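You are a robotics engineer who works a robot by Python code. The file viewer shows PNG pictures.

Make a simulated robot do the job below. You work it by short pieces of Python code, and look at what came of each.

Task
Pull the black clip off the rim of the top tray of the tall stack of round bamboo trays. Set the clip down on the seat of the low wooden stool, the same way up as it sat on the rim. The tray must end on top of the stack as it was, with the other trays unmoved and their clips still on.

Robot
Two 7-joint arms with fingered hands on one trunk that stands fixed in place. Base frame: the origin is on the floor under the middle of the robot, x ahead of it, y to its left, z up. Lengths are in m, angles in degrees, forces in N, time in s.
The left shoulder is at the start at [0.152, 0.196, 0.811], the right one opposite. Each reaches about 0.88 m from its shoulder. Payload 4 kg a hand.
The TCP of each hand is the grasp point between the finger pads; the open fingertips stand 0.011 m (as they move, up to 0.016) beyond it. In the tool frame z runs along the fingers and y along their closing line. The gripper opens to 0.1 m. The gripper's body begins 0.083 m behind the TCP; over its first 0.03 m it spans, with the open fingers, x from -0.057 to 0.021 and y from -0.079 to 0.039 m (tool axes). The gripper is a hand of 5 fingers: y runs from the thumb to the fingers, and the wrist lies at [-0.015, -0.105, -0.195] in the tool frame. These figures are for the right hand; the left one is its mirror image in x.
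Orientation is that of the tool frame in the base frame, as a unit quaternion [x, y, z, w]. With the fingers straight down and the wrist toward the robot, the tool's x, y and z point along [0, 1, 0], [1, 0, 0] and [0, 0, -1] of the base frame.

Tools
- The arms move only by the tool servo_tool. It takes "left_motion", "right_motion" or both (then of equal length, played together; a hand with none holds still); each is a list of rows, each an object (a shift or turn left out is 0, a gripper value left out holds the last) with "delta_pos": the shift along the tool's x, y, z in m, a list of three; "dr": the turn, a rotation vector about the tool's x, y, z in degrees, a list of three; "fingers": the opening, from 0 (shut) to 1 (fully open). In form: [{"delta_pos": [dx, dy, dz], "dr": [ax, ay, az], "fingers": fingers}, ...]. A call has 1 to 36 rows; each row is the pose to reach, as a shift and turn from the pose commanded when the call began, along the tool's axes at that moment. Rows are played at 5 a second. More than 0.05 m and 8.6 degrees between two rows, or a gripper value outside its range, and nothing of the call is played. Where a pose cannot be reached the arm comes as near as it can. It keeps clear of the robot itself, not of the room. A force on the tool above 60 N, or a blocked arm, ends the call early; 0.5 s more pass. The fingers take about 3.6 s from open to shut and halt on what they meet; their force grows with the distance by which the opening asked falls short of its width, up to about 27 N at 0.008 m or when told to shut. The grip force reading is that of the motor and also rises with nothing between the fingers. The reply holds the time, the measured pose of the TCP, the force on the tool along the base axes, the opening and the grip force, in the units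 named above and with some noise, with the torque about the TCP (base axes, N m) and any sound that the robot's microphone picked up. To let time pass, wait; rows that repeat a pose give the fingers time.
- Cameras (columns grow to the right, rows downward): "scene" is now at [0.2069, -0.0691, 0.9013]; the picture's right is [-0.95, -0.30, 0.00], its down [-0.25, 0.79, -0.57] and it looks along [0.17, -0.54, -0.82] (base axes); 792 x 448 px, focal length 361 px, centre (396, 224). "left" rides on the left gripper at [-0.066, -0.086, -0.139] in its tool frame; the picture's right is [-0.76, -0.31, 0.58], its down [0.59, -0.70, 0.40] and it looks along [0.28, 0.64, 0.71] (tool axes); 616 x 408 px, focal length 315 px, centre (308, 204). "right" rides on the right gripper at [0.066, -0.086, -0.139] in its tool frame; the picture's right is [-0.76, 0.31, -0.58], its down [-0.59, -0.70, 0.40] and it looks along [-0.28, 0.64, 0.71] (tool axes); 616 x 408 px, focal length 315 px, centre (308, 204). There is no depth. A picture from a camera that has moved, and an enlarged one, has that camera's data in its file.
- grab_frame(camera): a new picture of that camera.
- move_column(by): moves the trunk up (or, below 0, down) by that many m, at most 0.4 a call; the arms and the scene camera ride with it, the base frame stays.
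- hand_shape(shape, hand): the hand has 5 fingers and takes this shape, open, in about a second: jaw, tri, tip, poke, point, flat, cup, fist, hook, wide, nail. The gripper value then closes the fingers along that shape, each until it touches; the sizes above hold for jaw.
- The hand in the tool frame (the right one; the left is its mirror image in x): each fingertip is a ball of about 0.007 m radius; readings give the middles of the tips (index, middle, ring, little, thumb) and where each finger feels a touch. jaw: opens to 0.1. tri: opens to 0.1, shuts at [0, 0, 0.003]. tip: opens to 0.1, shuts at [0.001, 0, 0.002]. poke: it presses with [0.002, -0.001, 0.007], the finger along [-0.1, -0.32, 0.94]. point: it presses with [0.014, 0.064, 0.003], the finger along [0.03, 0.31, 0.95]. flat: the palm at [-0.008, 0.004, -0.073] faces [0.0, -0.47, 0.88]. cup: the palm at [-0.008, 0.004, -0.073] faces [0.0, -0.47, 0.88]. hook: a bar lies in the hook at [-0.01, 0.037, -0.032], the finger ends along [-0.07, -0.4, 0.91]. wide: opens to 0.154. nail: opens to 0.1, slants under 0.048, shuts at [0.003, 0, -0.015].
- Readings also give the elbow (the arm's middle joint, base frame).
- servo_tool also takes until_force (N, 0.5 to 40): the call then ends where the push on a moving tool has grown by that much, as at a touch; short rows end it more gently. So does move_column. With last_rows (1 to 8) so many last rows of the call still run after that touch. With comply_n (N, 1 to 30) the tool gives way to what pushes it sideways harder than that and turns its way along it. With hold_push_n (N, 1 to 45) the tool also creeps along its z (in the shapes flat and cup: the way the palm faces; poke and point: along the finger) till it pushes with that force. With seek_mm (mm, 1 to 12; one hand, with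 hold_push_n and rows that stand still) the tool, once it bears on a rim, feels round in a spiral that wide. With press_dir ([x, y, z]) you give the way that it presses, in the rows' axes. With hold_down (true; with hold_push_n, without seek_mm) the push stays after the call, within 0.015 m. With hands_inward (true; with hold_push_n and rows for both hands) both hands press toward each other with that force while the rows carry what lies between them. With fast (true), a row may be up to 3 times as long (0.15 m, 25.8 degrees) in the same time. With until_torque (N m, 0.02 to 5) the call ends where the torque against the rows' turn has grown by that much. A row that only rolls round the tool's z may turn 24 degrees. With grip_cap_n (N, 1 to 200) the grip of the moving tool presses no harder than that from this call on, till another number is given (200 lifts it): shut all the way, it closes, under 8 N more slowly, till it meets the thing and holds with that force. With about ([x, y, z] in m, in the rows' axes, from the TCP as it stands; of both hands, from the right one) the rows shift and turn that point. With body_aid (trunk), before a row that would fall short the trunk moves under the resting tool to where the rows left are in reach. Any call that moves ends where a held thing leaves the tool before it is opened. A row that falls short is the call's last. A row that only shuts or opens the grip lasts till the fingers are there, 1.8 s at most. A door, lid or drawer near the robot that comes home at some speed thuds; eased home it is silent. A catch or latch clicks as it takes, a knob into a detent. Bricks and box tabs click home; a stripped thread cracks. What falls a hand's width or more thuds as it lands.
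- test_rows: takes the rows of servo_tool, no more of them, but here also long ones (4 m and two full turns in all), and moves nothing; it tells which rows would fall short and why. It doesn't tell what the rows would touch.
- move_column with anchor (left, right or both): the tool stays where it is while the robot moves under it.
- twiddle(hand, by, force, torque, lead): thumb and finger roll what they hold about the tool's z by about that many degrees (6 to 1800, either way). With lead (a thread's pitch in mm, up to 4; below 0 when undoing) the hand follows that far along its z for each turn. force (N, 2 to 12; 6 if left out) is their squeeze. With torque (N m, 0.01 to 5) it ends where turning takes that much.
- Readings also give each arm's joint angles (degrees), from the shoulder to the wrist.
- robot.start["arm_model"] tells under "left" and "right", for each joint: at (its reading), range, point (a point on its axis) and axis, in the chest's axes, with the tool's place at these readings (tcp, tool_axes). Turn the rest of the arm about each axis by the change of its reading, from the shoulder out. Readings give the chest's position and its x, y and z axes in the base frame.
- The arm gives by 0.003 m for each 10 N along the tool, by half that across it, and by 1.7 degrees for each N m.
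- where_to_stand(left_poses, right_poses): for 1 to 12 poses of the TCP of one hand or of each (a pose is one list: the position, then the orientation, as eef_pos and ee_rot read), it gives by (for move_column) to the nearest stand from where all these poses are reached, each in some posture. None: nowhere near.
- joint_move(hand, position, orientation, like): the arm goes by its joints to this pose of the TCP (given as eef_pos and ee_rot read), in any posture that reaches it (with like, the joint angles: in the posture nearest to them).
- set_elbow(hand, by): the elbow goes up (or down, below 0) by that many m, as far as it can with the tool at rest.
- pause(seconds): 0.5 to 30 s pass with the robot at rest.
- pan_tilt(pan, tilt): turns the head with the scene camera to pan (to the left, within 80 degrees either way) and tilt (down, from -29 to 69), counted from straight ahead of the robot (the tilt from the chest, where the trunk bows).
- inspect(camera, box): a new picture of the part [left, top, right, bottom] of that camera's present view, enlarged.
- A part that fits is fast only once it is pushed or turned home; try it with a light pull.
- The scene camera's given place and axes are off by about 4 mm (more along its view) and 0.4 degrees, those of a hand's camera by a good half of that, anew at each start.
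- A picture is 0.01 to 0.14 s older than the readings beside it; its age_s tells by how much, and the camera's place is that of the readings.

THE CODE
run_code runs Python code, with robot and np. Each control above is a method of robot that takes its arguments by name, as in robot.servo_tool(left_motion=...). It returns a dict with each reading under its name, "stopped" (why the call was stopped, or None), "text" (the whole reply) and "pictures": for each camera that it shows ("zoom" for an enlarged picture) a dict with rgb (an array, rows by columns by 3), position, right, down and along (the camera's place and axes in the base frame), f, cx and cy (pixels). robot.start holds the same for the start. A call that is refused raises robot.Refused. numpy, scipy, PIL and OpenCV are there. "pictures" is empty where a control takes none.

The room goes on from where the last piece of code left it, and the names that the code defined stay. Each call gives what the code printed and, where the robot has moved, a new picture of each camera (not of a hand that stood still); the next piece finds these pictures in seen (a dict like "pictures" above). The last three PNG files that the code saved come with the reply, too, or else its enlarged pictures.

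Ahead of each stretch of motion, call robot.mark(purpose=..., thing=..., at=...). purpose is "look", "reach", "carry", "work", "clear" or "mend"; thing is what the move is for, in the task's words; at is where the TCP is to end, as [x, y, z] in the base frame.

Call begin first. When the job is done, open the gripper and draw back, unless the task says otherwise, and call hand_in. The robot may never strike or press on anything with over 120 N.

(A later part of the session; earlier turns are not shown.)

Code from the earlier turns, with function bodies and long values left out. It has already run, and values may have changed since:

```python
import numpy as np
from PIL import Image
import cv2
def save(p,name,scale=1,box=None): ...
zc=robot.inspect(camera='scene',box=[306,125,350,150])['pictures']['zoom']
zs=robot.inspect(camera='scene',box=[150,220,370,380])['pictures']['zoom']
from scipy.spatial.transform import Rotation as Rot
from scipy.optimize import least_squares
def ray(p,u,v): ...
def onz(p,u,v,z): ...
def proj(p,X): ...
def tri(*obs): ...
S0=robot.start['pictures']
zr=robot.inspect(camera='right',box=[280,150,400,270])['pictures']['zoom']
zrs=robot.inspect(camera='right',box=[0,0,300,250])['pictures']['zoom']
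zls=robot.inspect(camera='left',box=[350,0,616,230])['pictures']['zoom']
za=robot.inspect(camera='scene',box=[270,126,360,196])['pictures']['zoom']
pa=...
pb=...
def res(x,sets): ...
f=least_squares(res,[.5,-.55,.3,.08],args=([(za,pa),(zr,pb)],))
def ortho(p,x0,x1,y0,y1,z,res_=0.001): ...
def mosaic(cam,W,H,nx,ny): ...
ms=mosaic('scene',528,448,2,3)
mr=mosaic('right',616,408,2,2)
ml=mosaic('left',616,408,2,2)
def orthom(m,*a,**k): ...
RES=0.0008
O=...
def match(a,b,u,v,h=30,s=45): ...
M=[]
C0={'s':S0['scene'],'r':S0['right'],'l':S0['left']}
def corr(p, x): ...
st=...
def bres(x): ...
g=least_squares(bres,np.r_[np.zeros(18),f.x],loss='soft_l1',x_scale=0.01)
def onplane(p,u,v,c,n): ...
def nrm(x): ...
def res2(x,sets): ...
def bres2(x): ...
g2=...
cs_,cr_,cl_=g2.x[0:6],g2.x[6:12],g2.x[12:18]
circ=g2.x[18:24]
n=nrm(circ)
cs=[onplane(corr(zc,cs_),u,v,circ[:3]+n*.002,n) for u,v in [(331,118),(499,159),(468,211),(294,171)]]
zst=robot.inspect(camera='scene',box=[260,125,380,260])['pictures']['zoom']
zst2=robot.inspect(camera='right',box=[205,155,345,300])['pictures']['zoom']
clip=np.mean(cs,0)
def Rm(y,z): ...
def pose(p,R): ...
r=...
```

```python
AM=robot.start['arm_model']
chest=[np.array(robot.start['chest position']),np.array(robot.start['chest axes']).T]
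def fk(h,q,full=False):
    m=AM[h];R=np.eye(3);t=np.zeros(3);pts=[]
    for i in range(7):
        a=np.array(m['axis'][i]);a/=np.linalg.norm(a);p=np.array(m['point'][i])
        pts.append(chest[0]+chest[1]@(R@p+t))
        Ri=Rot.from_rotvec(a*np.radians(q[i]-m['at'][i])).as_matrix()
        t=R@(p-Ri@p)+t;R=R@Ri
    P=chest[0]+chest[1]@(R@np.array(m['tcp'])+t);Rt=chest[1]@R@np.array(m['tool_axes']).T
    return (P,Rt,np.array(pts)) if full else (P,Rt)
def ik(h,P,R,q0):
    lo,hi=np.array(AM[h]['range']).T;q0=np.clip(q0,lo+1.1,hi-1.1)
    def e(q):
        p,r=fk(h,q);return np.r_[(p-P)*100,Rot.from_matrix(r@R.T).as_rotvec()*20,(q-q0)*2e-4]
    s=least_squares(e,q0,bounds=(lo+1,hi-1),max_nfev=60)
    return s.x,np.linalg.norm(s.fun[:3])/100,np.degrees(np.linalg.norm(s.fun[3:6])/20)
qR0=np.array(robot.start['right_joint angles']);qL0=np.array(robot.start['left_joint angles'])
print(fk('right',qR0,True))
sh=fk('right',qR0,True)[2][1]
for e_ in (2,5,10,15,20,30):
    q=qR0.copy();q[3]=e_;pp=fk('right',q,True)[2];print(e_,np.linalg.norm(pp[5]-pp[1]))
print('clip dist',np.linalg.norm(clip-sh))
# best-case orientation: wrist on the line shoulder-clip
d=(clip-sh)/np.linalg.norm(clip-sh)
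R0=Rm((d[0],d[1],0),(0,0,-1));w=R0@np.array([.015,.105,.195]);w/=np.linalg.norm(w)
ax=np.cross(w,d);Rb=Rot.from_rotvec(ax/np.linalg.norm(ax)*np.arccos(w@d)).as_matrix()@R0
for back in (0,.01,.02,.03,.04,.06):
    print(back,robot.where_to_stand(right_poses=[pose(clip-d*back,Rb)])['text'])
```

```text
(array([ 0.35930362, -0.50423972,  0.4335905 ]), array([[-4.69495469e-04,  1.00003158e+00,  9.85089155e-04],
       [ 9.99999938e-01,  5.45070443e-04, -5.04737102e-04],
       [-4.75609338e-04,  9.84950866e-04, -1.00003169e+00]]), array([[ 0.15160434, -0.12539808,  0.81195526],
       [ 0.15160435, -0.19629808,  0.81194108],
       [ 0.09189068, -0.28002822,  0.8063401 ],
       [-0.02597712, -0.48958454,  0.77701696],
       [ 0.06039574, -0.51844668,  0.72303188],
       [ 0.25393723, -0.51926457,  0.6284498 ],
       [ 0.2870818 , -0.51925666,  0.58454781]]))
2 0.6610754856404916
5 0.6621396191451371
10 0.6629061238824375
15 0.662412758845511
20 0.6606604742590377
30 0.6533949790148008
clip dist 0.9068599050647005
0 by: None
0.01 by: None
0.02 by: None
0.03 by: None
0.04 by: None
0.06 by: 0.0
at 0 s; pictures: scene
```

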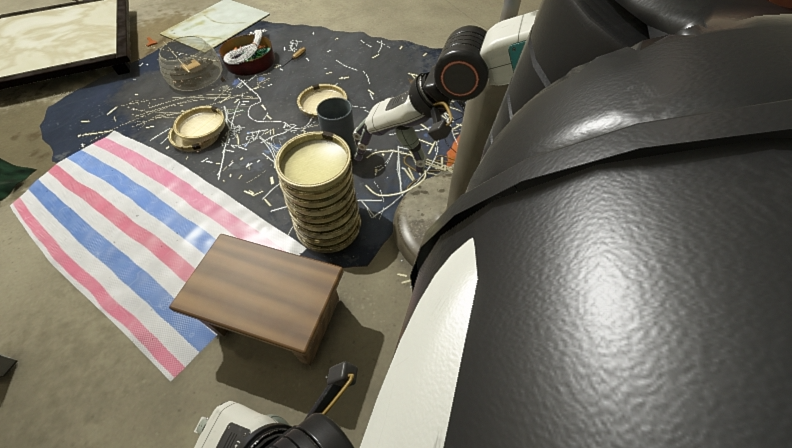

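```python
def Ryp(yaw,pitch=0,roll=0):
    R=Rm((np.cos(np.radians(yaw)),np.sin(np.radians(yaw)),0),(0,0,-1))
    # pitch>0: fingers point forward (toward +y), wrist lower
    return R@Rot.from_euler('x',-pitch,degrees=True).as_matrix()@Rot.from_euler('y',roll,degrees=True).as_matrix()
def U(a): return np.array([np.cos(np.radians(a)),np.sin(np.radians(a)),0.])
print(Ryp(0,10))
Cst=np.array([.515,-.272,.207])
G=circ[:3]+circ[3]*U(135)-[0,0,.005]
tests={'grip':(G,Ryp(-45,7)),'stool':(Cst+.0915*U(180)-[0,0,.005],Ryp(0,7)),'clip':(Cst+.0915*U(-48)-[0,0,.004],Ryp(-48)),'down':(np.array([.675,-.31,.187]),Ryp(-20))}
for k,(P,R) in tests.items():
    q,e1,e2=ik('right',P,R,qR0);print(k,np.round(P,3),np.round(q),round(e1,4),round(e2,2),robot.where_to_stand(right_poses=[pose(P,R)])['text'])
for ext in (0,.015,.03):
  for pit in (0,-8,-15):
    R=Ryp(-50,pit);tip=np.array([.515,-.272,.18])+ext*U(-48);P=tip-R@np.array([-.014,.064,.003])
    q,e1,e2=ik('left',P,R,qL0);print(ext,pit,np.round(P,3),np.round(q),round(e1,4),round(e2,2),robot.where_to_stand(left_poses=[pose(P,R)])['text'])
```

```text
[[ 0.          0.98480775  0.17364818]
 [ 1.          0.          0.        ]
 [ 0.          0.17364818 -0.98480775]]
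grip [ 0.551 -0.576  0.231] [ 25.  43.  -8.  68.   4. -36.  63.] 0.0 0.0 by: 0.0
stool [ 0.424 -0.272  0.202] [ -4.   9.   7. 102.  20. -29. -11.] 0.0 0.0 by: 0.0
clip [ 0.576 -0.34   0.203] [ 30.  25. -20.  81. -11. -62.  75.] 0.0 0.0 by: 0.0
down [ 0.675 -0.31   0.187] [ 47.  24. -29.  58.   4. -39.  47.] 0.0 0.0 by: 0.0
0 0 [ 0.485 -0.214  0.183] [ 53.  -5. -78.  58.   8. -36.  29.] 0.0 0.0 by: 0.0
0 -8 [ 0.485 -0.215  0.192] [ 52.  -9. -70.  56.  13. -46.  17.] 0.0 0.0 by: 0.0
0 -15 [ 0.486 -0.216  0.199] [ 55. -13. -71.  51.  18. -53.  15.] 0.0 0.0 by: 0.0
0.015 0 [ 0.495 -0.225  0.183] [ 50.  -9. -70.  54.   7. -35.  20.] 0.0 0.0 by: 0.0
0.015 -8 [ 0.495 -0.226  0.192] [ 55. -11. -74.  50.  16. -44.  19.] 0.0 0.0 by: 0.0
0.015 -15 [ 0.497 -0.227  0.199] [ 57. -16. -71.  44.  20. -50.  14.] 0.0 0.0 by: None
0.03 0 [ 0.505 -0.236  0.183] [ 55. -11. -77.  48.  11. -33.  26.] 0.0 0.0 by: 0.0
0.03 -8 [ 0.505 -0.237  0.192] [ 60. -14. -80.  44.  22. -40.  22.] 0.0 0.0 by: None
0.03 -15 [ 0.507 -0.239  0.199] [ 62. -20. -77.  36.  27. -46.  16.] 0.0 0.0 by: None
at 0 s; pictures: scene
```

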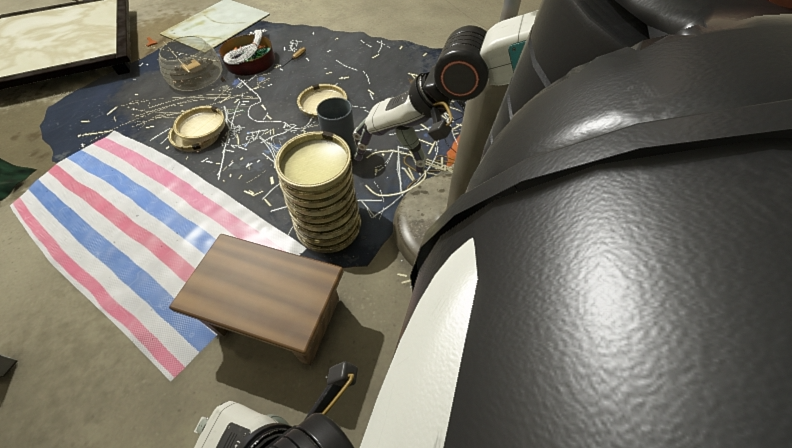

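```python
from scipy.interpolate import CubicSpline, PchipInterpolator
last=dict(robot.start)
def upd(r):
    for k,v in r.items():
        if k not in('pictures',): last[k]=v
    return r
def cur(h): return np.array(last[h+'_eef_pos']),Rot.from_quat(last[h+'_ee_rot']).as_matrix()
def row(P0,R0,P,R,f=None):
    d={'delta_pos':[float(a) for a in R0.T@(P-P0)],'dr':[float(a) for a in Rot.from_matrix(R0.T@R).as_rotvec(degrees=True)]}
    if f is not None: d['fingers']=float(f)
    return d
def bez(ctrl,t):
    c=[np.array(a,float) for a in ctrl]
    while len(c)>1: c=[a*(1-t)+b*t for a,b in zip(c[:-1],c[1:])]
    return c[0]
def path(h,P,R,via=(),f=None,n=None,step=.035,ang=6.5,start=None,rot=(0,1),f_from=0):
    P0,R0=start if start is not None else cur(h)
    ctrl=[P0]+list(via)+[np.array(P)]
    ts=np.linspace(0,1,200);pts=np.array([bez(ctrl,t) for t in ts]);s=np.r_[0,np.cumsum(np.linalg.norm(np.diff(pts,axis=0),axis=1))]+ts*1e-9
    rv=Rot.from_matrix(R0.T@R).as_rotvec()
    if n is None: n=int(max(2,np.ceil(1.5*s[-1]/step),np.ceil(1.5*np.degrees(np.linalg.norm(rv))/ang/(rot[1]-rot[0]))))
    rows=[]
    for i in range(1,n+1):
        u=i/n;u=u*u*(3-2*u);t=np.interp(u*s[-1],s,ts);a=np.clip((u-rot[0])/(rot[1]-rot[0]),0,1)
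        rows.append(row(P0,R0,bez(ctrl,t),R0@Rot.from_rotvec(rv*a).as_matrix(),f if u>=f_from else None))
    return rows
R=Ryp(-50,0);tip=np.array([.515,-.272,.18])+.015*U(-48);P=tip-R@np.array([-.014,.064,.003])
print(robot.test_rows(left_motion=path('left',P,R,via=[P+[0,0,.15]]))['text'])
RG=Ryp(-45,7)
print(robot.test_rows(right_motion=path('right',G,RG,via=[G+[0,0,.15]]))['text'])
```

```text
every row is in reach
left fingertips at the last pose, as now bent (base frame): [[0.526, -0.271, 0.183], [0.541, -0.261, 0.178], [0.554, -0.251, 0.182], [0.563, -0.238, 0.203], [0.458, -0.181, 0.18]]
every row is in reach
right fingertips at the last pose, as now bent (base frame): [[0.594, -0.611, 0.239], [0.584, -0.625, 0.235], [0.571, -0.636, 0.239], [0.556, -0.642, 0.259], [0.511, -0.536, 0.222]]
at 0 s; pictures: scene
```

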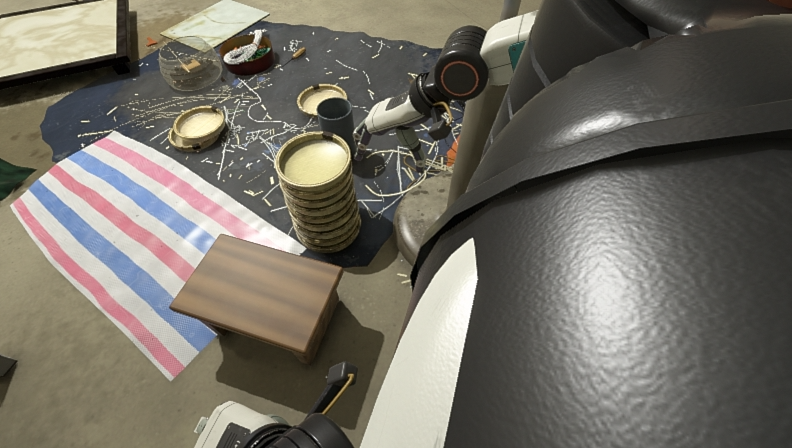

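```python
zst_before=robot.inspect(camera='scene',box=[260,125,380,260])['pictures']['zoom']
Ppre=G+[0,0,.05]
robot.mark(purpose='reach',thing='rim of the top tray',at=[float(a) for a in G])
r=upd(robot.hand_shape(shape='tri',hand='right'));print(r['right_fingertips'])
rows=path('right',Ppre,RG,via=[Ppre+[-.02,.01,.10]],f=0.36)
r=upd(robot.servo_tool(right_motion=rows));print(len(rows),r['text'])
```

```text
[[0.0085, 0.055, -0.0006], [-0.0088, 0.0572, 0.0039], [-0.0241, -0.015, -0.0344], [-0.0346, -0.0125, -0.0407], [0.0001, -0.0581, 0.0026]]
12 clock: 3.9
left_eef_pos: [0.3764, -0.0573, 0.385]
left_ee_rot: [0.708, 0.707, 0.0, -0.001]
left_ft_force: [0.7, 0.1, -0.3]
left_moment: [-0.01, -0.03, 0.02]
left_width: 0.0997
left_grip_force: 0.0
left_shape: jaw
left_fingertips: [[-0.0059, 0.0555, 0.0005], [0.0113, 0.057, 0.004], [0.0279, 0.0578, 0.0001], [0.0426, 0.0524, -0.0205], [-0.0001, -0.0582, 0.003]]
left_joint angles: [4.5, -2.6, -49.3, 126.1, -42.2, -82.3, 36.2]
left_elbow: [0.0382, 0.1591, 0.4869]
right_eef_pos: [0.5518, -0.576, 0.2809]
right_ee_rot: [0.922, 0.384, 0.025, 0.054]
right_ft_force: [-0.3, 0.1, 0.0]
right_moment: [0.0, 0.0, -0.01]
right_width: 0.0362
right_grip_force: 0.1
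right_shape: tri
right_fingertips: [[0.008, 0.0251, 0.0037], [-0.009, 0.0244, 0.004], [-0.0236, -0.0171, -0.0412], [-0.0337, -0.016, -0.0493], [-0.0003, -0.0251, 0.0025]]
right_joint angles: [20.5, 38.5, 6.7, 78.9, 7.9, -44.9, 48.3]
right_elbow: [0.1546, -0.4125, 0.5448]
right joints allow a turn about the tool's z of: [110.0, -30.0]
trunk travel left (down, up): [-0.017, 0.73]
chest position: [0.1338, -0.0003, 0.821]
chest axes: [[0.8939, 0.0, -0.4483], [0.0001, 1.0, 0.0002], [0.4483, -0.0002, 0.8939]]
head pan, tilt: [-72.5, 55.5]
at 4 s; pictures: scene, right, 059_zoom.png
```

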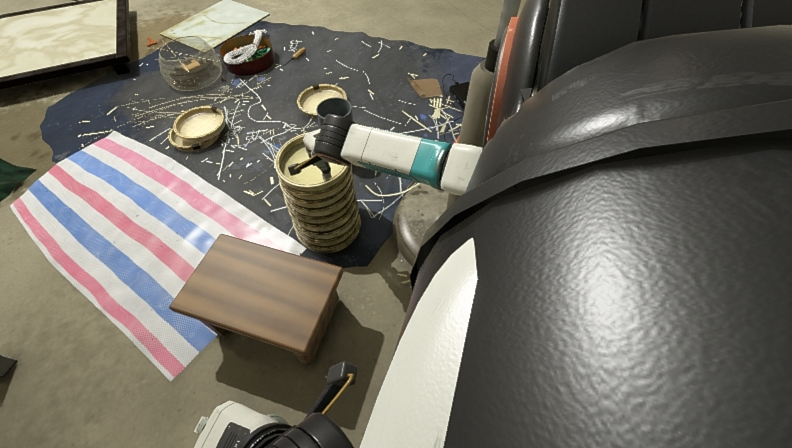

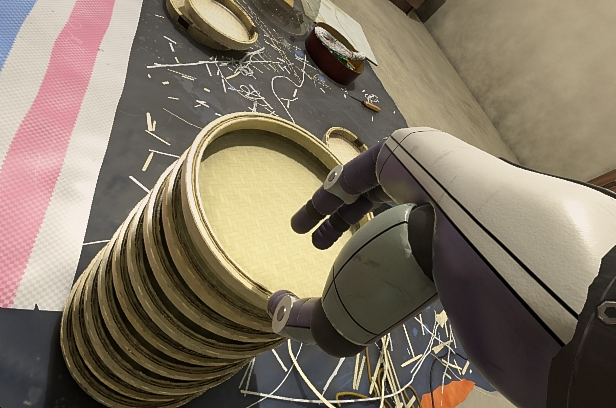

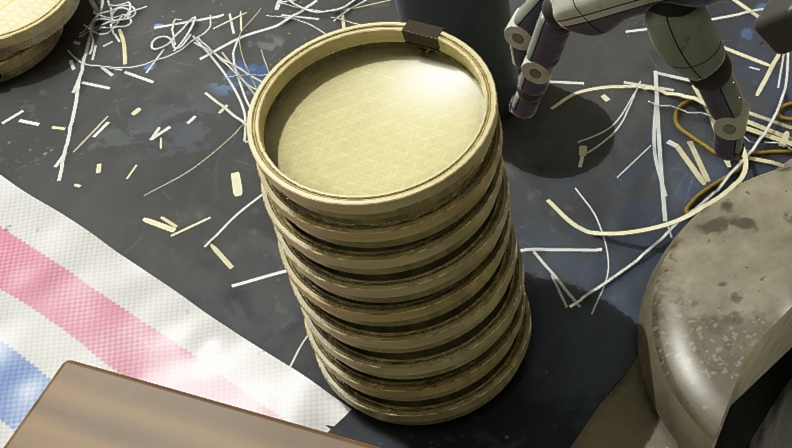

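```python
zh=robot.inspect(camera='right',box=[130,100,400,340])['pictures']['zoom']
H1=seen['right']
def circle_pts(c,dr=0,dz=0,N=180):
    n=nrm(c);e1=np.cross([0,1,0],n);e1/=np.linalg.norm(e1);e2=np.cross(n,e1)
    a=np.linspace(0,2*np.pi,N,endpoint=False)
    return c[:3]+n*dz+(c[3]+dr)*(np.outer(np.cos(a),e1)+np.outer(np.sin(a),e2))
def overlay(p,name,sets,scale=2,box=None):
    im=np.asarray(p['rgb'],dtype=np.uint8);box=box or (0,0,im.shape[1],im.shape[0])
    im=cv2.resize(im[box[1]:box[3],box[0]:box[2]],None,fx=scale,fy=scale,interpolation=cv2.INTER_CUBIC)
    for X,col in sets:
        for u,v in proj(p,np.atleast_2d(X)):
            cv2.circle(im,(int((u-box[0])*scale),int((v-box[1])*scale)),2,col,-1)
    Image.fromarray(im).save(name)
overlay(corr(zh,cr_),'a.png',[(circle_pts(circ,N=72),(255,0,0))],2.5,(100,0,540,408))
```

```text
at 4 s; pictures: a.png
```

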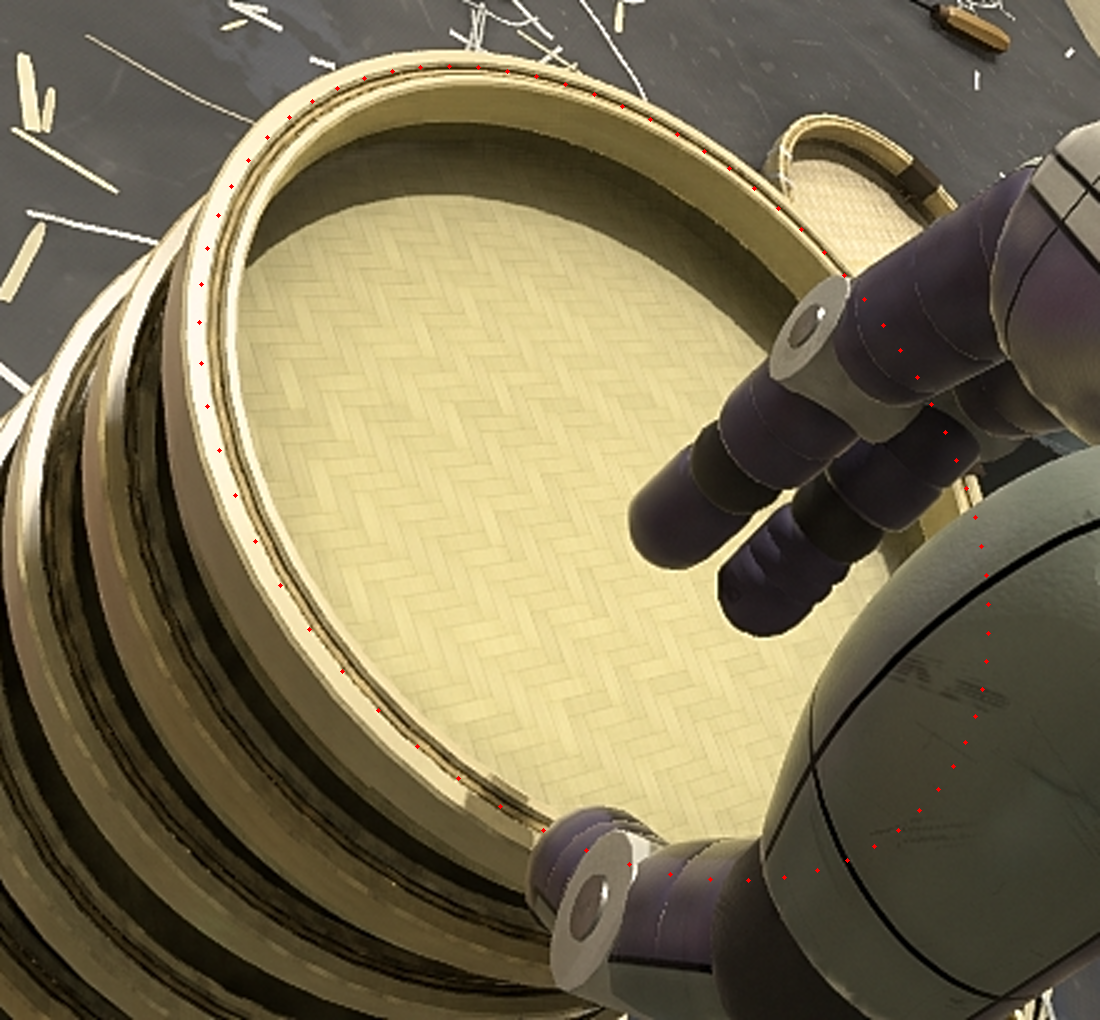

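```python
pc=np.array([(540,76),(450,69),(370,82),(300,120),(250,180),(225,250),(217,330),(226,420),(255,510),(300,600),(360,683),(430,752),(520,820),(620,105),(700,147),(780,208),(835,265),(965,490)])/2.5+[100,0]
def bres3(x): return np.r_[bres2(x),res2(x[18:24],[(corr(zh,x[6:12]),pc)])/.0004]
g3=least_squares(bres3,g2.x,loss='soft_l1',x_scale=0.01)
print(np.round(g3.x,4),g3.cost,np.round(g3.fun[-48:],1))
print(np.round(np.sqrt(np.diag(np.linalg.inv(g3.jac.T@g3.jac))),4))
g4=least_squares(lambda x:bres3(np.r_[x,0,0]),g2.x[:22],loss='soft_l1',x_scale=0.01);print(np.round(g4.x,4),g4.cost)
cs_,cr_,cl_=g3.x[0:6],g3.x[6:12],g3.x[12:18];circ=g3.x[18:24]
P0,R0=cur('right')
tips=np.array([P0+R0@np.array(t) for t in last['right_fingertips']])
overlay(corr(zh,cr_),'a.png',[(circle_pts(circ,N=72),(255,0,0)),(circle_pts(circ,.005,0,N=72),(0,0,255)),(circle_pts(circ,-.004,0,N=72),(0,0,255)),(circle_pts(circ,.005,-.015,N=72),(0,255,0)),(circle_pts(circ,-.004,-.015,N=72),(0,255,255)),(tips,(255,0,255))],2.5,(100,0,540,408))
```

```text
[ 4.500e-03 -2.600e-03  6.800e-03 -1.400e-03  1.800e-03  1.900e-03
 -3.300e-03  1.100e-03 -2.000e-04 -1.700e-03  8.000e-04 -5.800e-03
 -4.000e-03 -8.000e-04 -5.000e-04 -3.000e-04  2.000e-04 -4.000e-04
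  6.141e-01 -6.408e-01  2.360e-01  9.140e-02  1.150e-02  2.550e-02] 32.235655385131835 [-0.5  1.4  0.  -0.2 -0.2 -0.7 -0.3  1.2  0.6  0.3  0.7  0.6 -2.2 -0.3
 -0.1  0.2  2.   2.2 -0.8  0.6 -0.5  0.2  1.6  1.1  0.  -3.1 -2.3 -0.8
  0.1 -0.5  1.9 -0.   0.3  0.3 -0.3 -1.5 -1.8 -1.1 -0.9  0.1  0.7  0.6
  1.8 -0.1  0.5  0.3 -1.4 -2.2]
[0.0022 0.0024 0.0025 0.0022 0.0021 0.0032 0.0018 0.002  0.0024 0.0013
 0.0014 0.0017 0.003  0.003  0.0028 0.0019 0.0018 0.002  0.001  0.001
 0.0014 0.0003 0.0037 0.0033]
[-4.300e-03 -5.800e-03  1.120e-02  1.900e-03 -4.400e-03  7.900e-03
 -1.000e-04 -1.900e-03  6.700e-03 -2.300e-03  4.300e-03 -1.600e-03
 -3.300e-03 -6.000e-04  1.100e-03  2.000e-04 -8.000e-04  4.000e-04
  6.105e-01 -6.397e-01  2.350e-01  9.080e-02] 60.70797135346217
at 4 s; pictures: a.png
```

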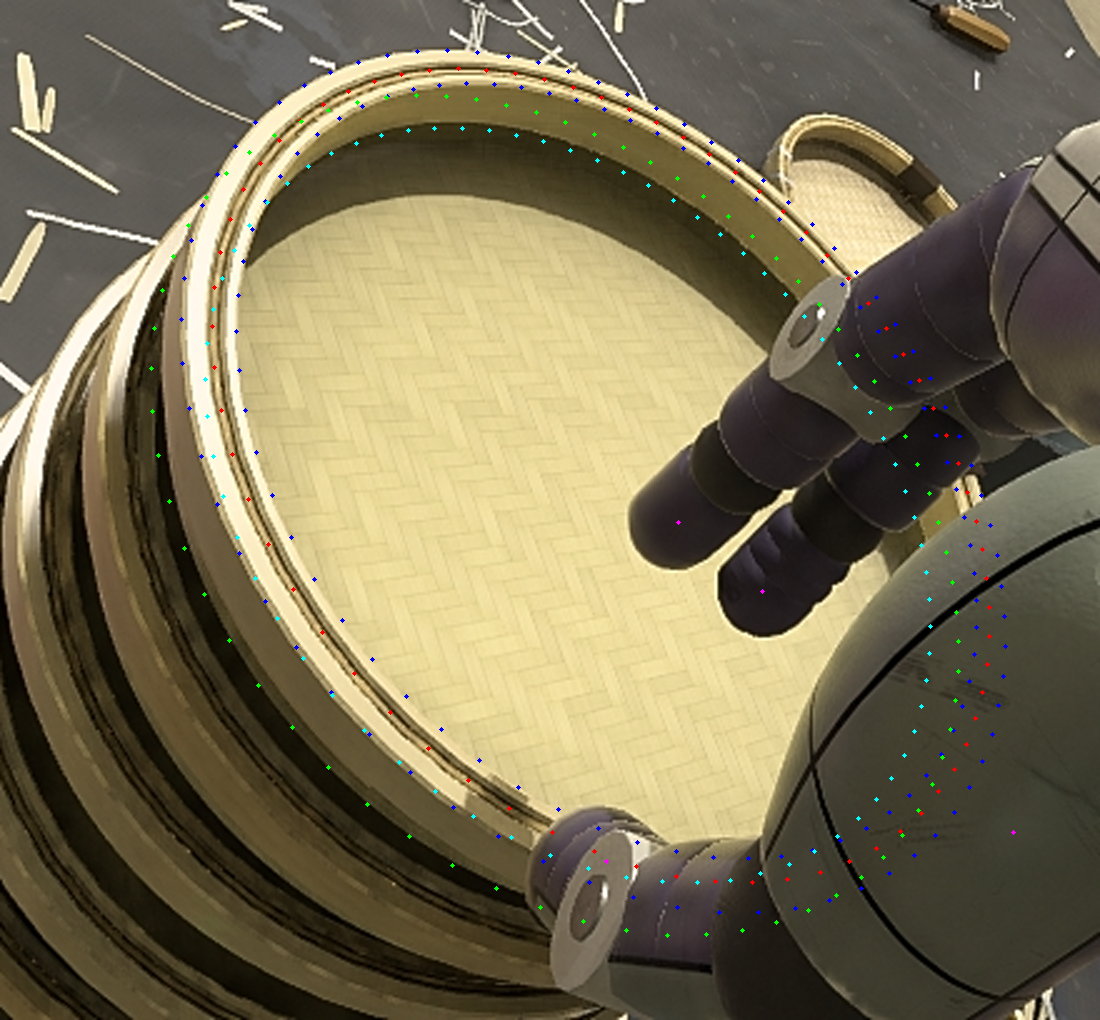

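```python
def show(r,h='right'):
    print('stopped:',r['stopped'],'clock',r['clock'])
    for l in r['text'].split('\n'):
        if h=='both' or not l.startswith('left' if h=='right' else 'right'):
            if not l.startswith(('clock','chest a','head','trunk')): print(l)
G=np.array([.5483,-.5755,.2315])
rows=path('right',G,RG,n=6)
r=upd(robot.servo_tool(right_motion=rows,until_force=4));show(r)
if not r['stopped']:
    zg0=robot.inspect(camera='right',box=[130,100,430,380])['pictures']['zoom']
    r=upd(robot.servo_tool(right_motion=[{'fingers':0.0}]));show(r)
    zg1=robot.inspect(camera='right',box=[130,100,430,380])['pictures']['zoom']
```

```text
stopped: None clock 6.5
right_eef_pos: [0.548, -0.5771, 0.2312]
right_ee_rot: [0.923, 0.379, 0.024, 0.061]
right_ft_force: [0.1, 0.9, 0.3]
right_moment: [-0.02, -0.02, -0.03]
right_width: 0.0362
right_grip_force: 0.1
right_shape: tri
right_fingertips: [[0.008, 0.0251, 0.0037], [-0.009, 0.0244, 0.004], [-0.0236, -0.0171, -0.0412], [-0.0337, -0.016, -0.0493], [-0.0003, -0.0251, 0.0025]]
right_joint angles: [23.7, 34.3, 5.4, 69.0, 2.7, -37.1, 49.1]
right_elbow: [0.1687, -0.3934, 0.5292]
right joints allow a turn about the tool's z of: [100.0, -30.0]
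chest position: [0.1338, -0.0003, 0.821]
stopped: None clock 9.3
right_eef_pos: [0.5478, -0.577, 0.2311]
right_ee_rot: [0.923, 0.38, 0.023, 0.061]
right_ft_force: [0.2, -0.2, 0.1]
right_mean force: [0.07, 0.01, 0.21]
right_moment: [0.03, 0.0, 0.04]
right_width: 0.0071
right_grip_force: 26.9
right_shape: tri
right_fingertips: [[0.0061, 0.011, 0.003], [-0.0077, 0.0079, 0.003], [-0.0231, -0.0183, -0.047], [-0.0311, -0.0173, -0.0549], [0.0033, -0.007, 0.0009]]
right_touch: [[0.0073, 0.0062, 0.0029], [-0.0065, 0.0043, 0.0025], -, -, [0.0021, -0.0028, 0.0022]]
right_joint angles: [23.7, 34.3, 5.4, 69.0, 2.6, -37.1, 49.1]
right_elbow: [0.1687, -0.3934, 0.5292]
right joints allow a turn about the tool's z of: [100.0, -30.0]
chest position: [0.1338, -0.0003, 0.821]
at 9 s; pictures: scene, right, 065_zoom.png, 067_zoom.png
```

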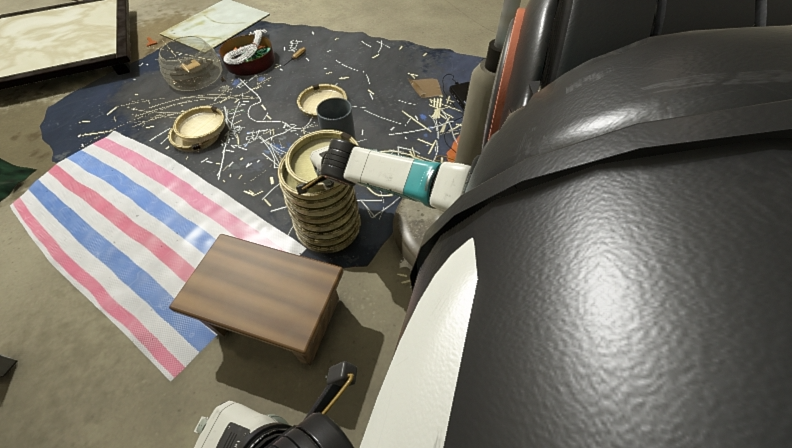

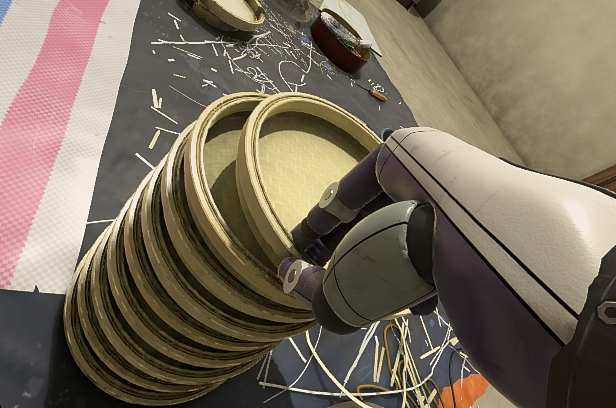

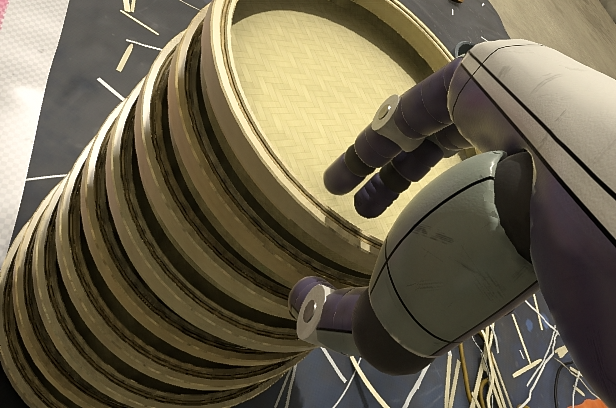

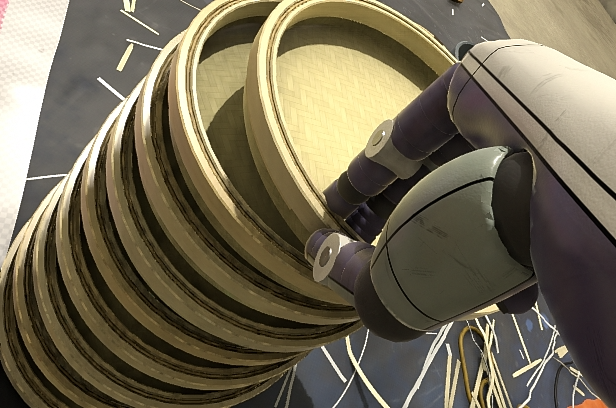

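```python
zh2=robot.inspect(camera='right',box=[180,80,400,300])['pictures']['zoom']
save(zh2,'a.png',2.5,(100,0,520,408))
zs2=robot.inspect(camera='scene',box=[270,122,370,202])['pictures']['zoom']
save(zs2,'b.png',2,(100,0,700,448))
```

```text
at 9 s; pictures: a.png, b.png
```

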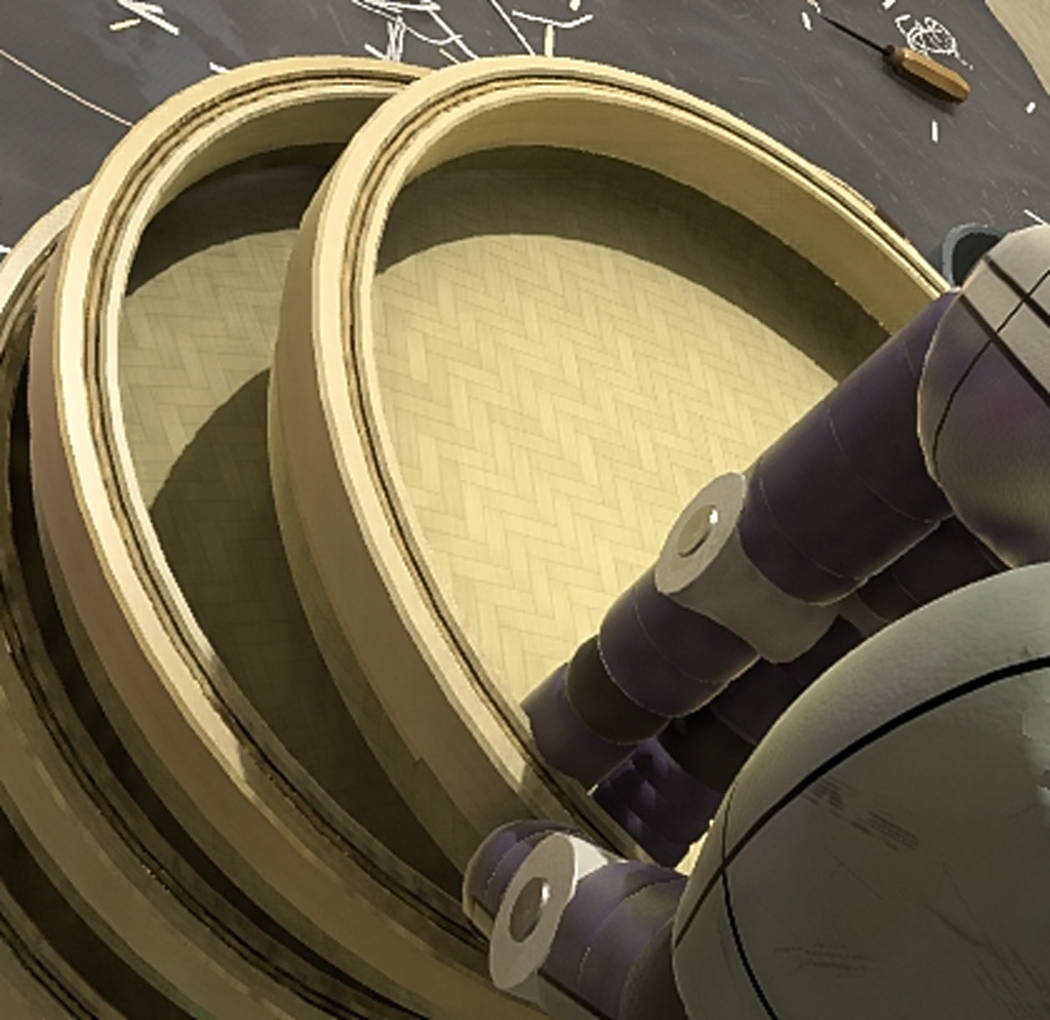

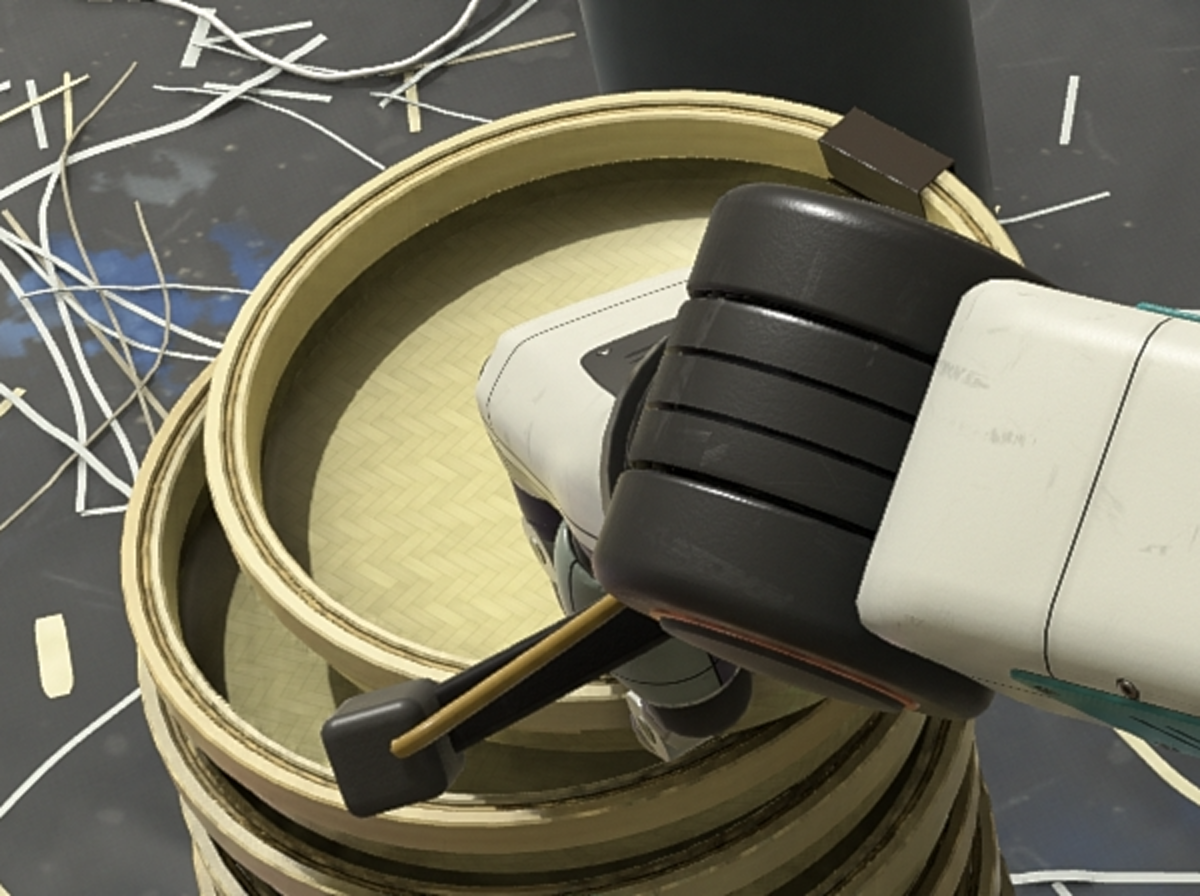

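```python
circ0=circ.copy();RT=circ[3]
clip0=np.mean([onplane(corr(zc,cs_),u,v,circ[:3]+nrm(circ)*.002,nrm(circ)) for u,v in [(331,118),(499,159),(468,211),(294,171)]],0)
def fitc(sets,x0,R=RT):
    s=least_squares(lambda x:res2(np.r_[x[:3],R,x[3:]],sets)/.0005,np.r_[x0[:3],x0[4:]],loss='soft_l1',x_scale=.01)
    return np.r_[s.x[:3],R,s.x[3:]],np.round(s.fun*.5,1)
t_h=np.array([(540,76),(470,92),(410,130),(365,200),(347,290),(355,390),(390,510),(440,625),(510,735),(580,815),(630,87),(720,123),(810,180),(900,253)])/2.5+[100,0]
t_s=np.array([(700,104),(600,109),(500,135),(400,183),(310,255),(250,335),(227,420),(240,500),(290,575),(370,635),(450,663),(800,127),(980,222)])/2+[100,0]
l_h=np.array([(330,76),(250,92),(180,135),(125,200),(98,280),(95,370),(115,480),(160,595),(230,715),(320,815),(420,895),(390,80)])/2.5+[100,0]
l_s=np.array([(190,420),(155,490),(143,560),(160,640),(215,715),(300,770),(470,803),(600,793),(720,757),(820,705)])/2+[100,0]
for nm,a,b in (('top',t_h,t_s),('lower',l_h,l_s)):
    c,e=fitc([(corr(zh2,cr_),a),(corr(zs2,cs_),b)],circ);print(nm,np.round(c,4),e)
    print('  hand only',np.round(fitc([(corr(zh2,cr_),a)],c)[0],4),' scene only',np.round(fitc([(corr(zs2,cs_),b)],c)[0],4))
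    if nm=='top': ctop=c
    else: clow=c
cl1=[onplane(corr(zs2,cs_),u/2+100,v/2,ctop[:3]+nrm(ctop)*.002,nrm(ctop)) for u,v in [(855,107),(954,161),(918,194),(819,140)]]
print(np.round(cl1,4));d=np.mean(cl1,0)-ctop[:3];d0=clip0-circ0[:3]
print('clip angle',np.degrees(np.arctan2(d[1],d[0])),np.degrees(np.arctan2(d0[1],d0[0])),np.linalg.norm(d),np.linalg.norm(d0))
P0,R0=cur('right');print('centre in tool',R0.T@(ctop[:3]-P0),R0.T@nrm(ctop))
```

```text
top [ 0.5908 -0.6534  0.2365  0.0914  0.0103  0.0238] [ 1.   0.5  0.6  0.7  0.8  0.6  0.3  0.5  0.3 -0.5  1.2  0.7 -0.6 -0.8
  1.4  1.4  0.4 -0.5 -1.  -0.2 -0.5 -1.2 -2.2 -2.3 -2.9 -1.4  1.9]
  hand only [ 0.5959 -0.6577  0.2318  0.0914 -0.0059  0.031 ]  scene only [ 0.5905 -0.6549  0.2376  0.0914  0.0236  0.0131]
lower [ 0.6065 -0.6313  0.2132  0.0914  0.0094 -0.0078] [ 0.  -0.1 -0.3  0.5  0.8  0.8  0.8  0.6  0.6 -0.5 -1.9 -0.2  0.5  0.1
 -0.1 -0.3 -0.5 -0.5 -1.4 -0.8  0.3  2.5]
  hand only [ 0.6175 -0.6394  0.2007  0.0914 -0.0262  0.0172]  scene only [ 0.5719 -0.5943  0.2679  0.0914  0.0665 -0.0152]
[[ 0.5729 -0.7513  0.2411]
 [ 0.5431 -0.7404  0.2411]
 [ 0.5473 -0.7275  0.2408]
 [ 0.577  -0.7382  0.2407]]
clip angle -109.68113958474457 -92.7797714459441 0.09134345775729269 0.09051024624908731
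centre in tool [-0.02326832  0.08454719  0.00569442] [ 0.0202024   0.12041336 -0.99251825]
at 9 s; pictures: none, as the robot has not moved
```

```python
Pg,Rg=cur('right')
robot.mark(purpose='carry',thing='top tray, to the stool where the clip is in reach',at=[.425,-.272,.195])
rows=path('right',Pg+[-.003,.004,.04],Rg,n=5)
r=upd(robot.servo_tool(right_motion=rows));show(r)
zh3=robot.inspect(camera='right',box=[180,80,400,300])['pictures']['zoom']
zs3=robot.inspect(camera='scene',box=[260,112,370,202])['pictures']['zoom']
P0,R0=cur('right');c=ctop.copy();c[:3]+=P0-Pg
overlay(corr(zh3,cr_),'a.png',[(circle_pts(c,N=72),(255,0,0))],2.5,(100,0,520,408))
overlay(corr(zs3,cs_),'b.png',[(circle_pts(c,N=72),(255,0,0))],2,(100,0,700,448))
```

```text
stopped: None clock 10.9
right_eef_pos: [0.5441, -0.572, 0.2716]
right_ee_rot: [0.923, 0.38, 0.024, 0.058]
right_ft_force: [-1.1, -0.6, -0.7]
right_moment: [0.03, 0.03, -0.01]
right_width: 0.0067
right_grip_force: 26.4
right_shape: tri
right_fingertips: [[0.0061, 0.011, 0.003], [-0.0077, 0.0079, 0.003], [-0.0229, -0.02, -0.0532], [-0.0324, -0.0173, -0.0637], [0.0033, -0.007, 0.0009]]
right_touch: [[0.0079, 0.0076, 0.0017], [-0.0069, 0.0037, 0.0023], -, -, [0.0023, -0.0029, 0.0015]]
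right_joint angles: [19.4, 37.6, 6.6, 79.1, 5.6, -44.1, 50.5]
right_elbow: [0.1484, -0.4075, 0.538]
right joints allow a turn about the tool's z of: [120.0, -40.0]
chest position: [0.1341, -0.0003, 0.8203]
at 11 s; pictures: scene, right, a.png, b.png
```

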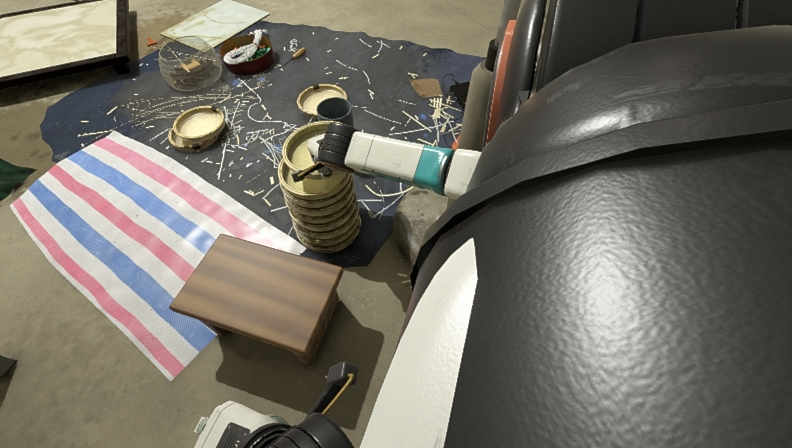

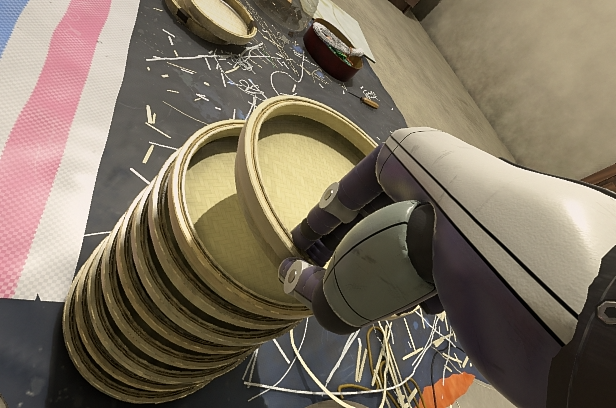

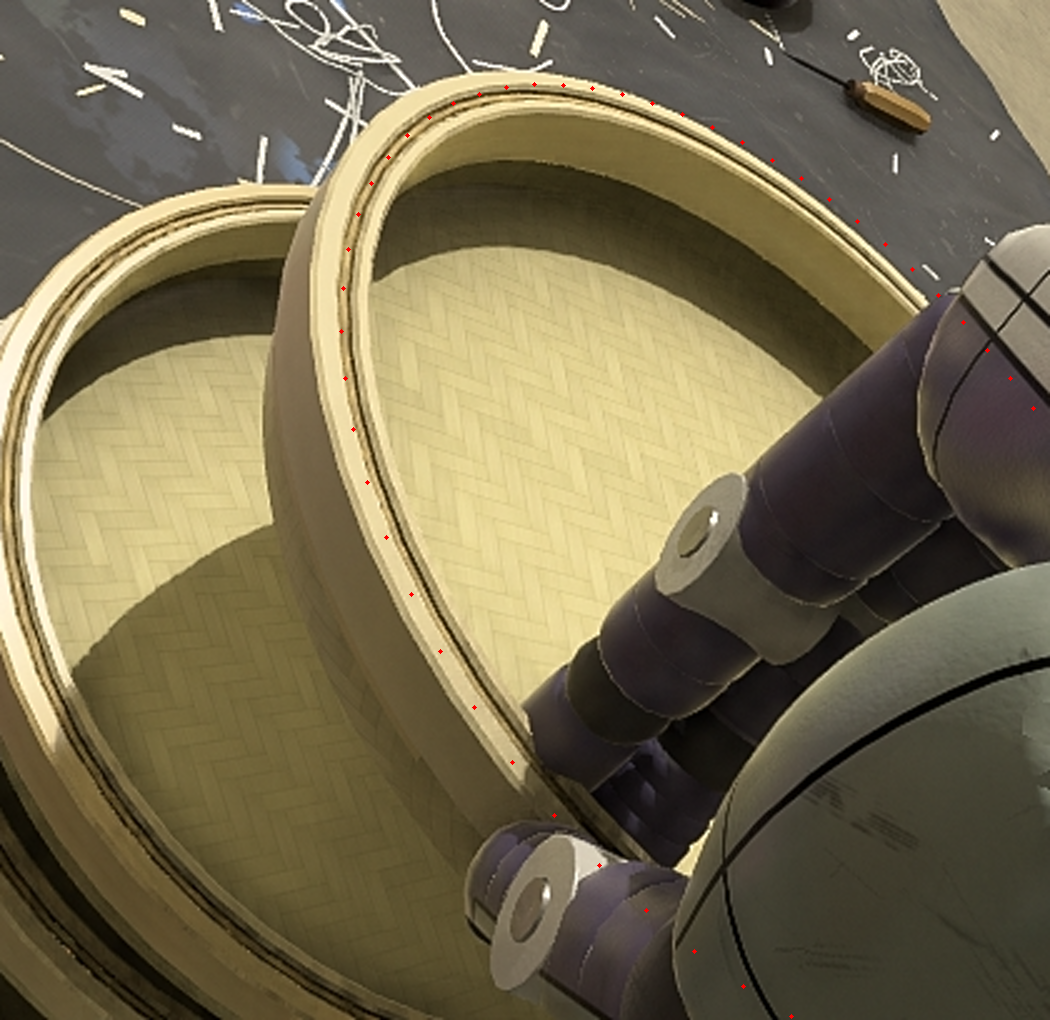

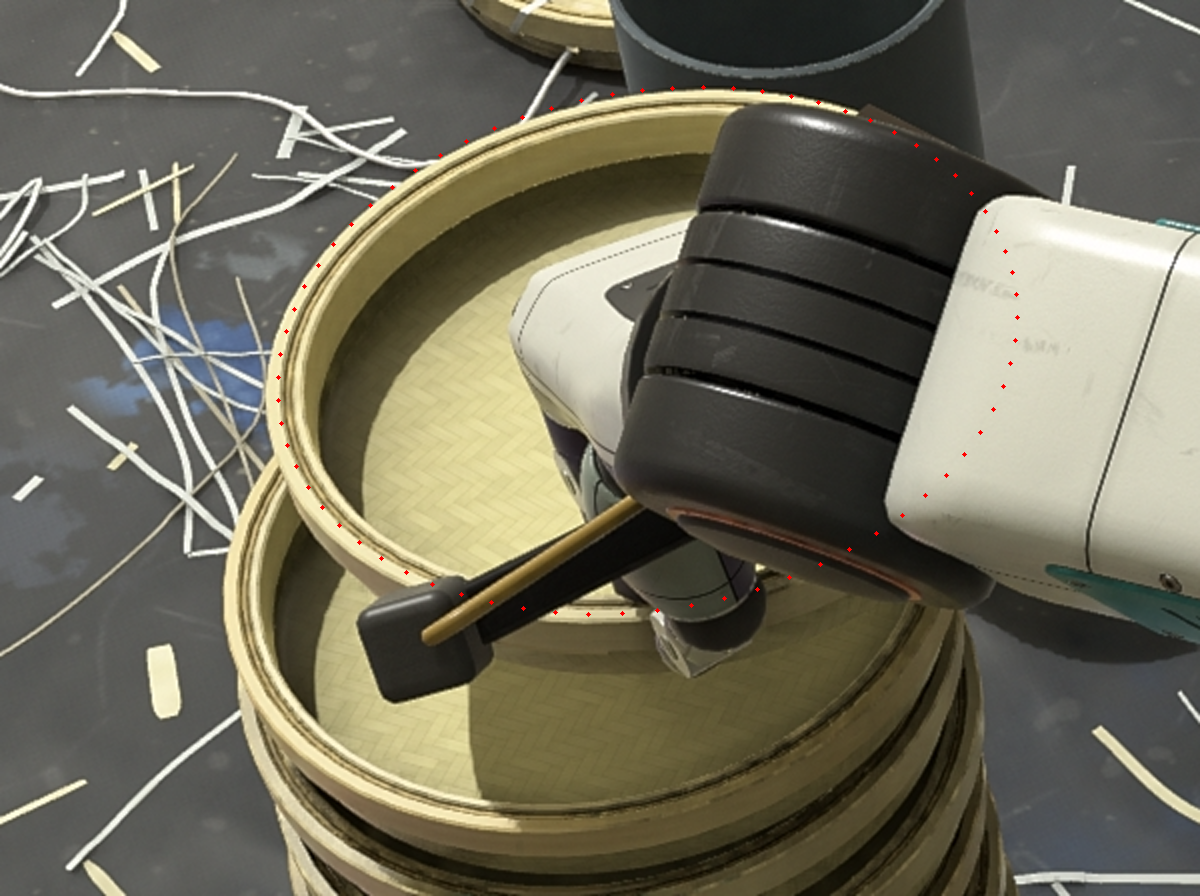

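```python
Rs=Ryp(8,7.5)
Ps=np.array([.428,-.261,.215])
P0,R0=cur('right')
rows=path('right',Ps,Rs,via=[P0+[-.04,.12,.01],Ps+[0,-.01,.075]],step=.036,rot=(0.05,.92))
t=robot.test_rows(right_motion=rows);print(len(rows),t['text'])
if t['text'].startswith('every row'):
    r=upd(robot.servo_tool(right_motion=rows));show(r)
    zh4=robot.inspect(camera='right',box=[160,80,420,340])['pictures']['zoom']
    zs4=robot.inspect(camera='scene',box=[220,230,400,380])['pictures']['zoom']
    zlow=robot.inspect(camera='scene',box=[260,125,380,260])['pictures']['zoom']
```

```text
15 every row is in reach
right fingertips at the last pose, as now bent (base frame): [[0.438, -0.253, 0.214], [0.438, -0.268, 0.213], [0.405, -0.288, 0.266], [0.408, -0.297, 0.276], [0.421, -0.26, 0.213]]
stopped: None clock 14.3
right_eef_pos: [0.4286, -0.2595, 0.2143]
right_ee_rot: [0.655, 0.753, 0.046, 0.042]
right_ft_force: [-0.3, -0.2, 0.2]
right_moment: [0.01, 0.01, 0.02]
right_width: 0.0067
right_grip_force: 27.1
right_shape: tri
right_fingertips: [[0.0088, 0.009, 0.0019], [-0.0084, 0.0088, 0.0043], [-0.0228, -0.0194, -0.0545], [-0.0324, -0.0173, -0.0637], [-0.0013, -0.0068, 0.0012]]
right_touch: [[0.009, 0.0047, 0.0021], [-0.0092, 0.0058, 0.0035], -, -, [-0.0013, -0.0024, 0.0025]]
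right_joint angles: [-2.3, 35.3, -15.1, 104.2, -1.3, -24.8, 32.8]
right_elbow: [0.0401, -0.3882, 0.5496]
right joints allow a turn about the tool's z of: [50.0, -40.0]
chest position: [0.1338, -0.0002, 0.821]
at 14 s; pictures: scene, right, 077_zoom.png, 078_zoom.png, 079_zoom.png
```

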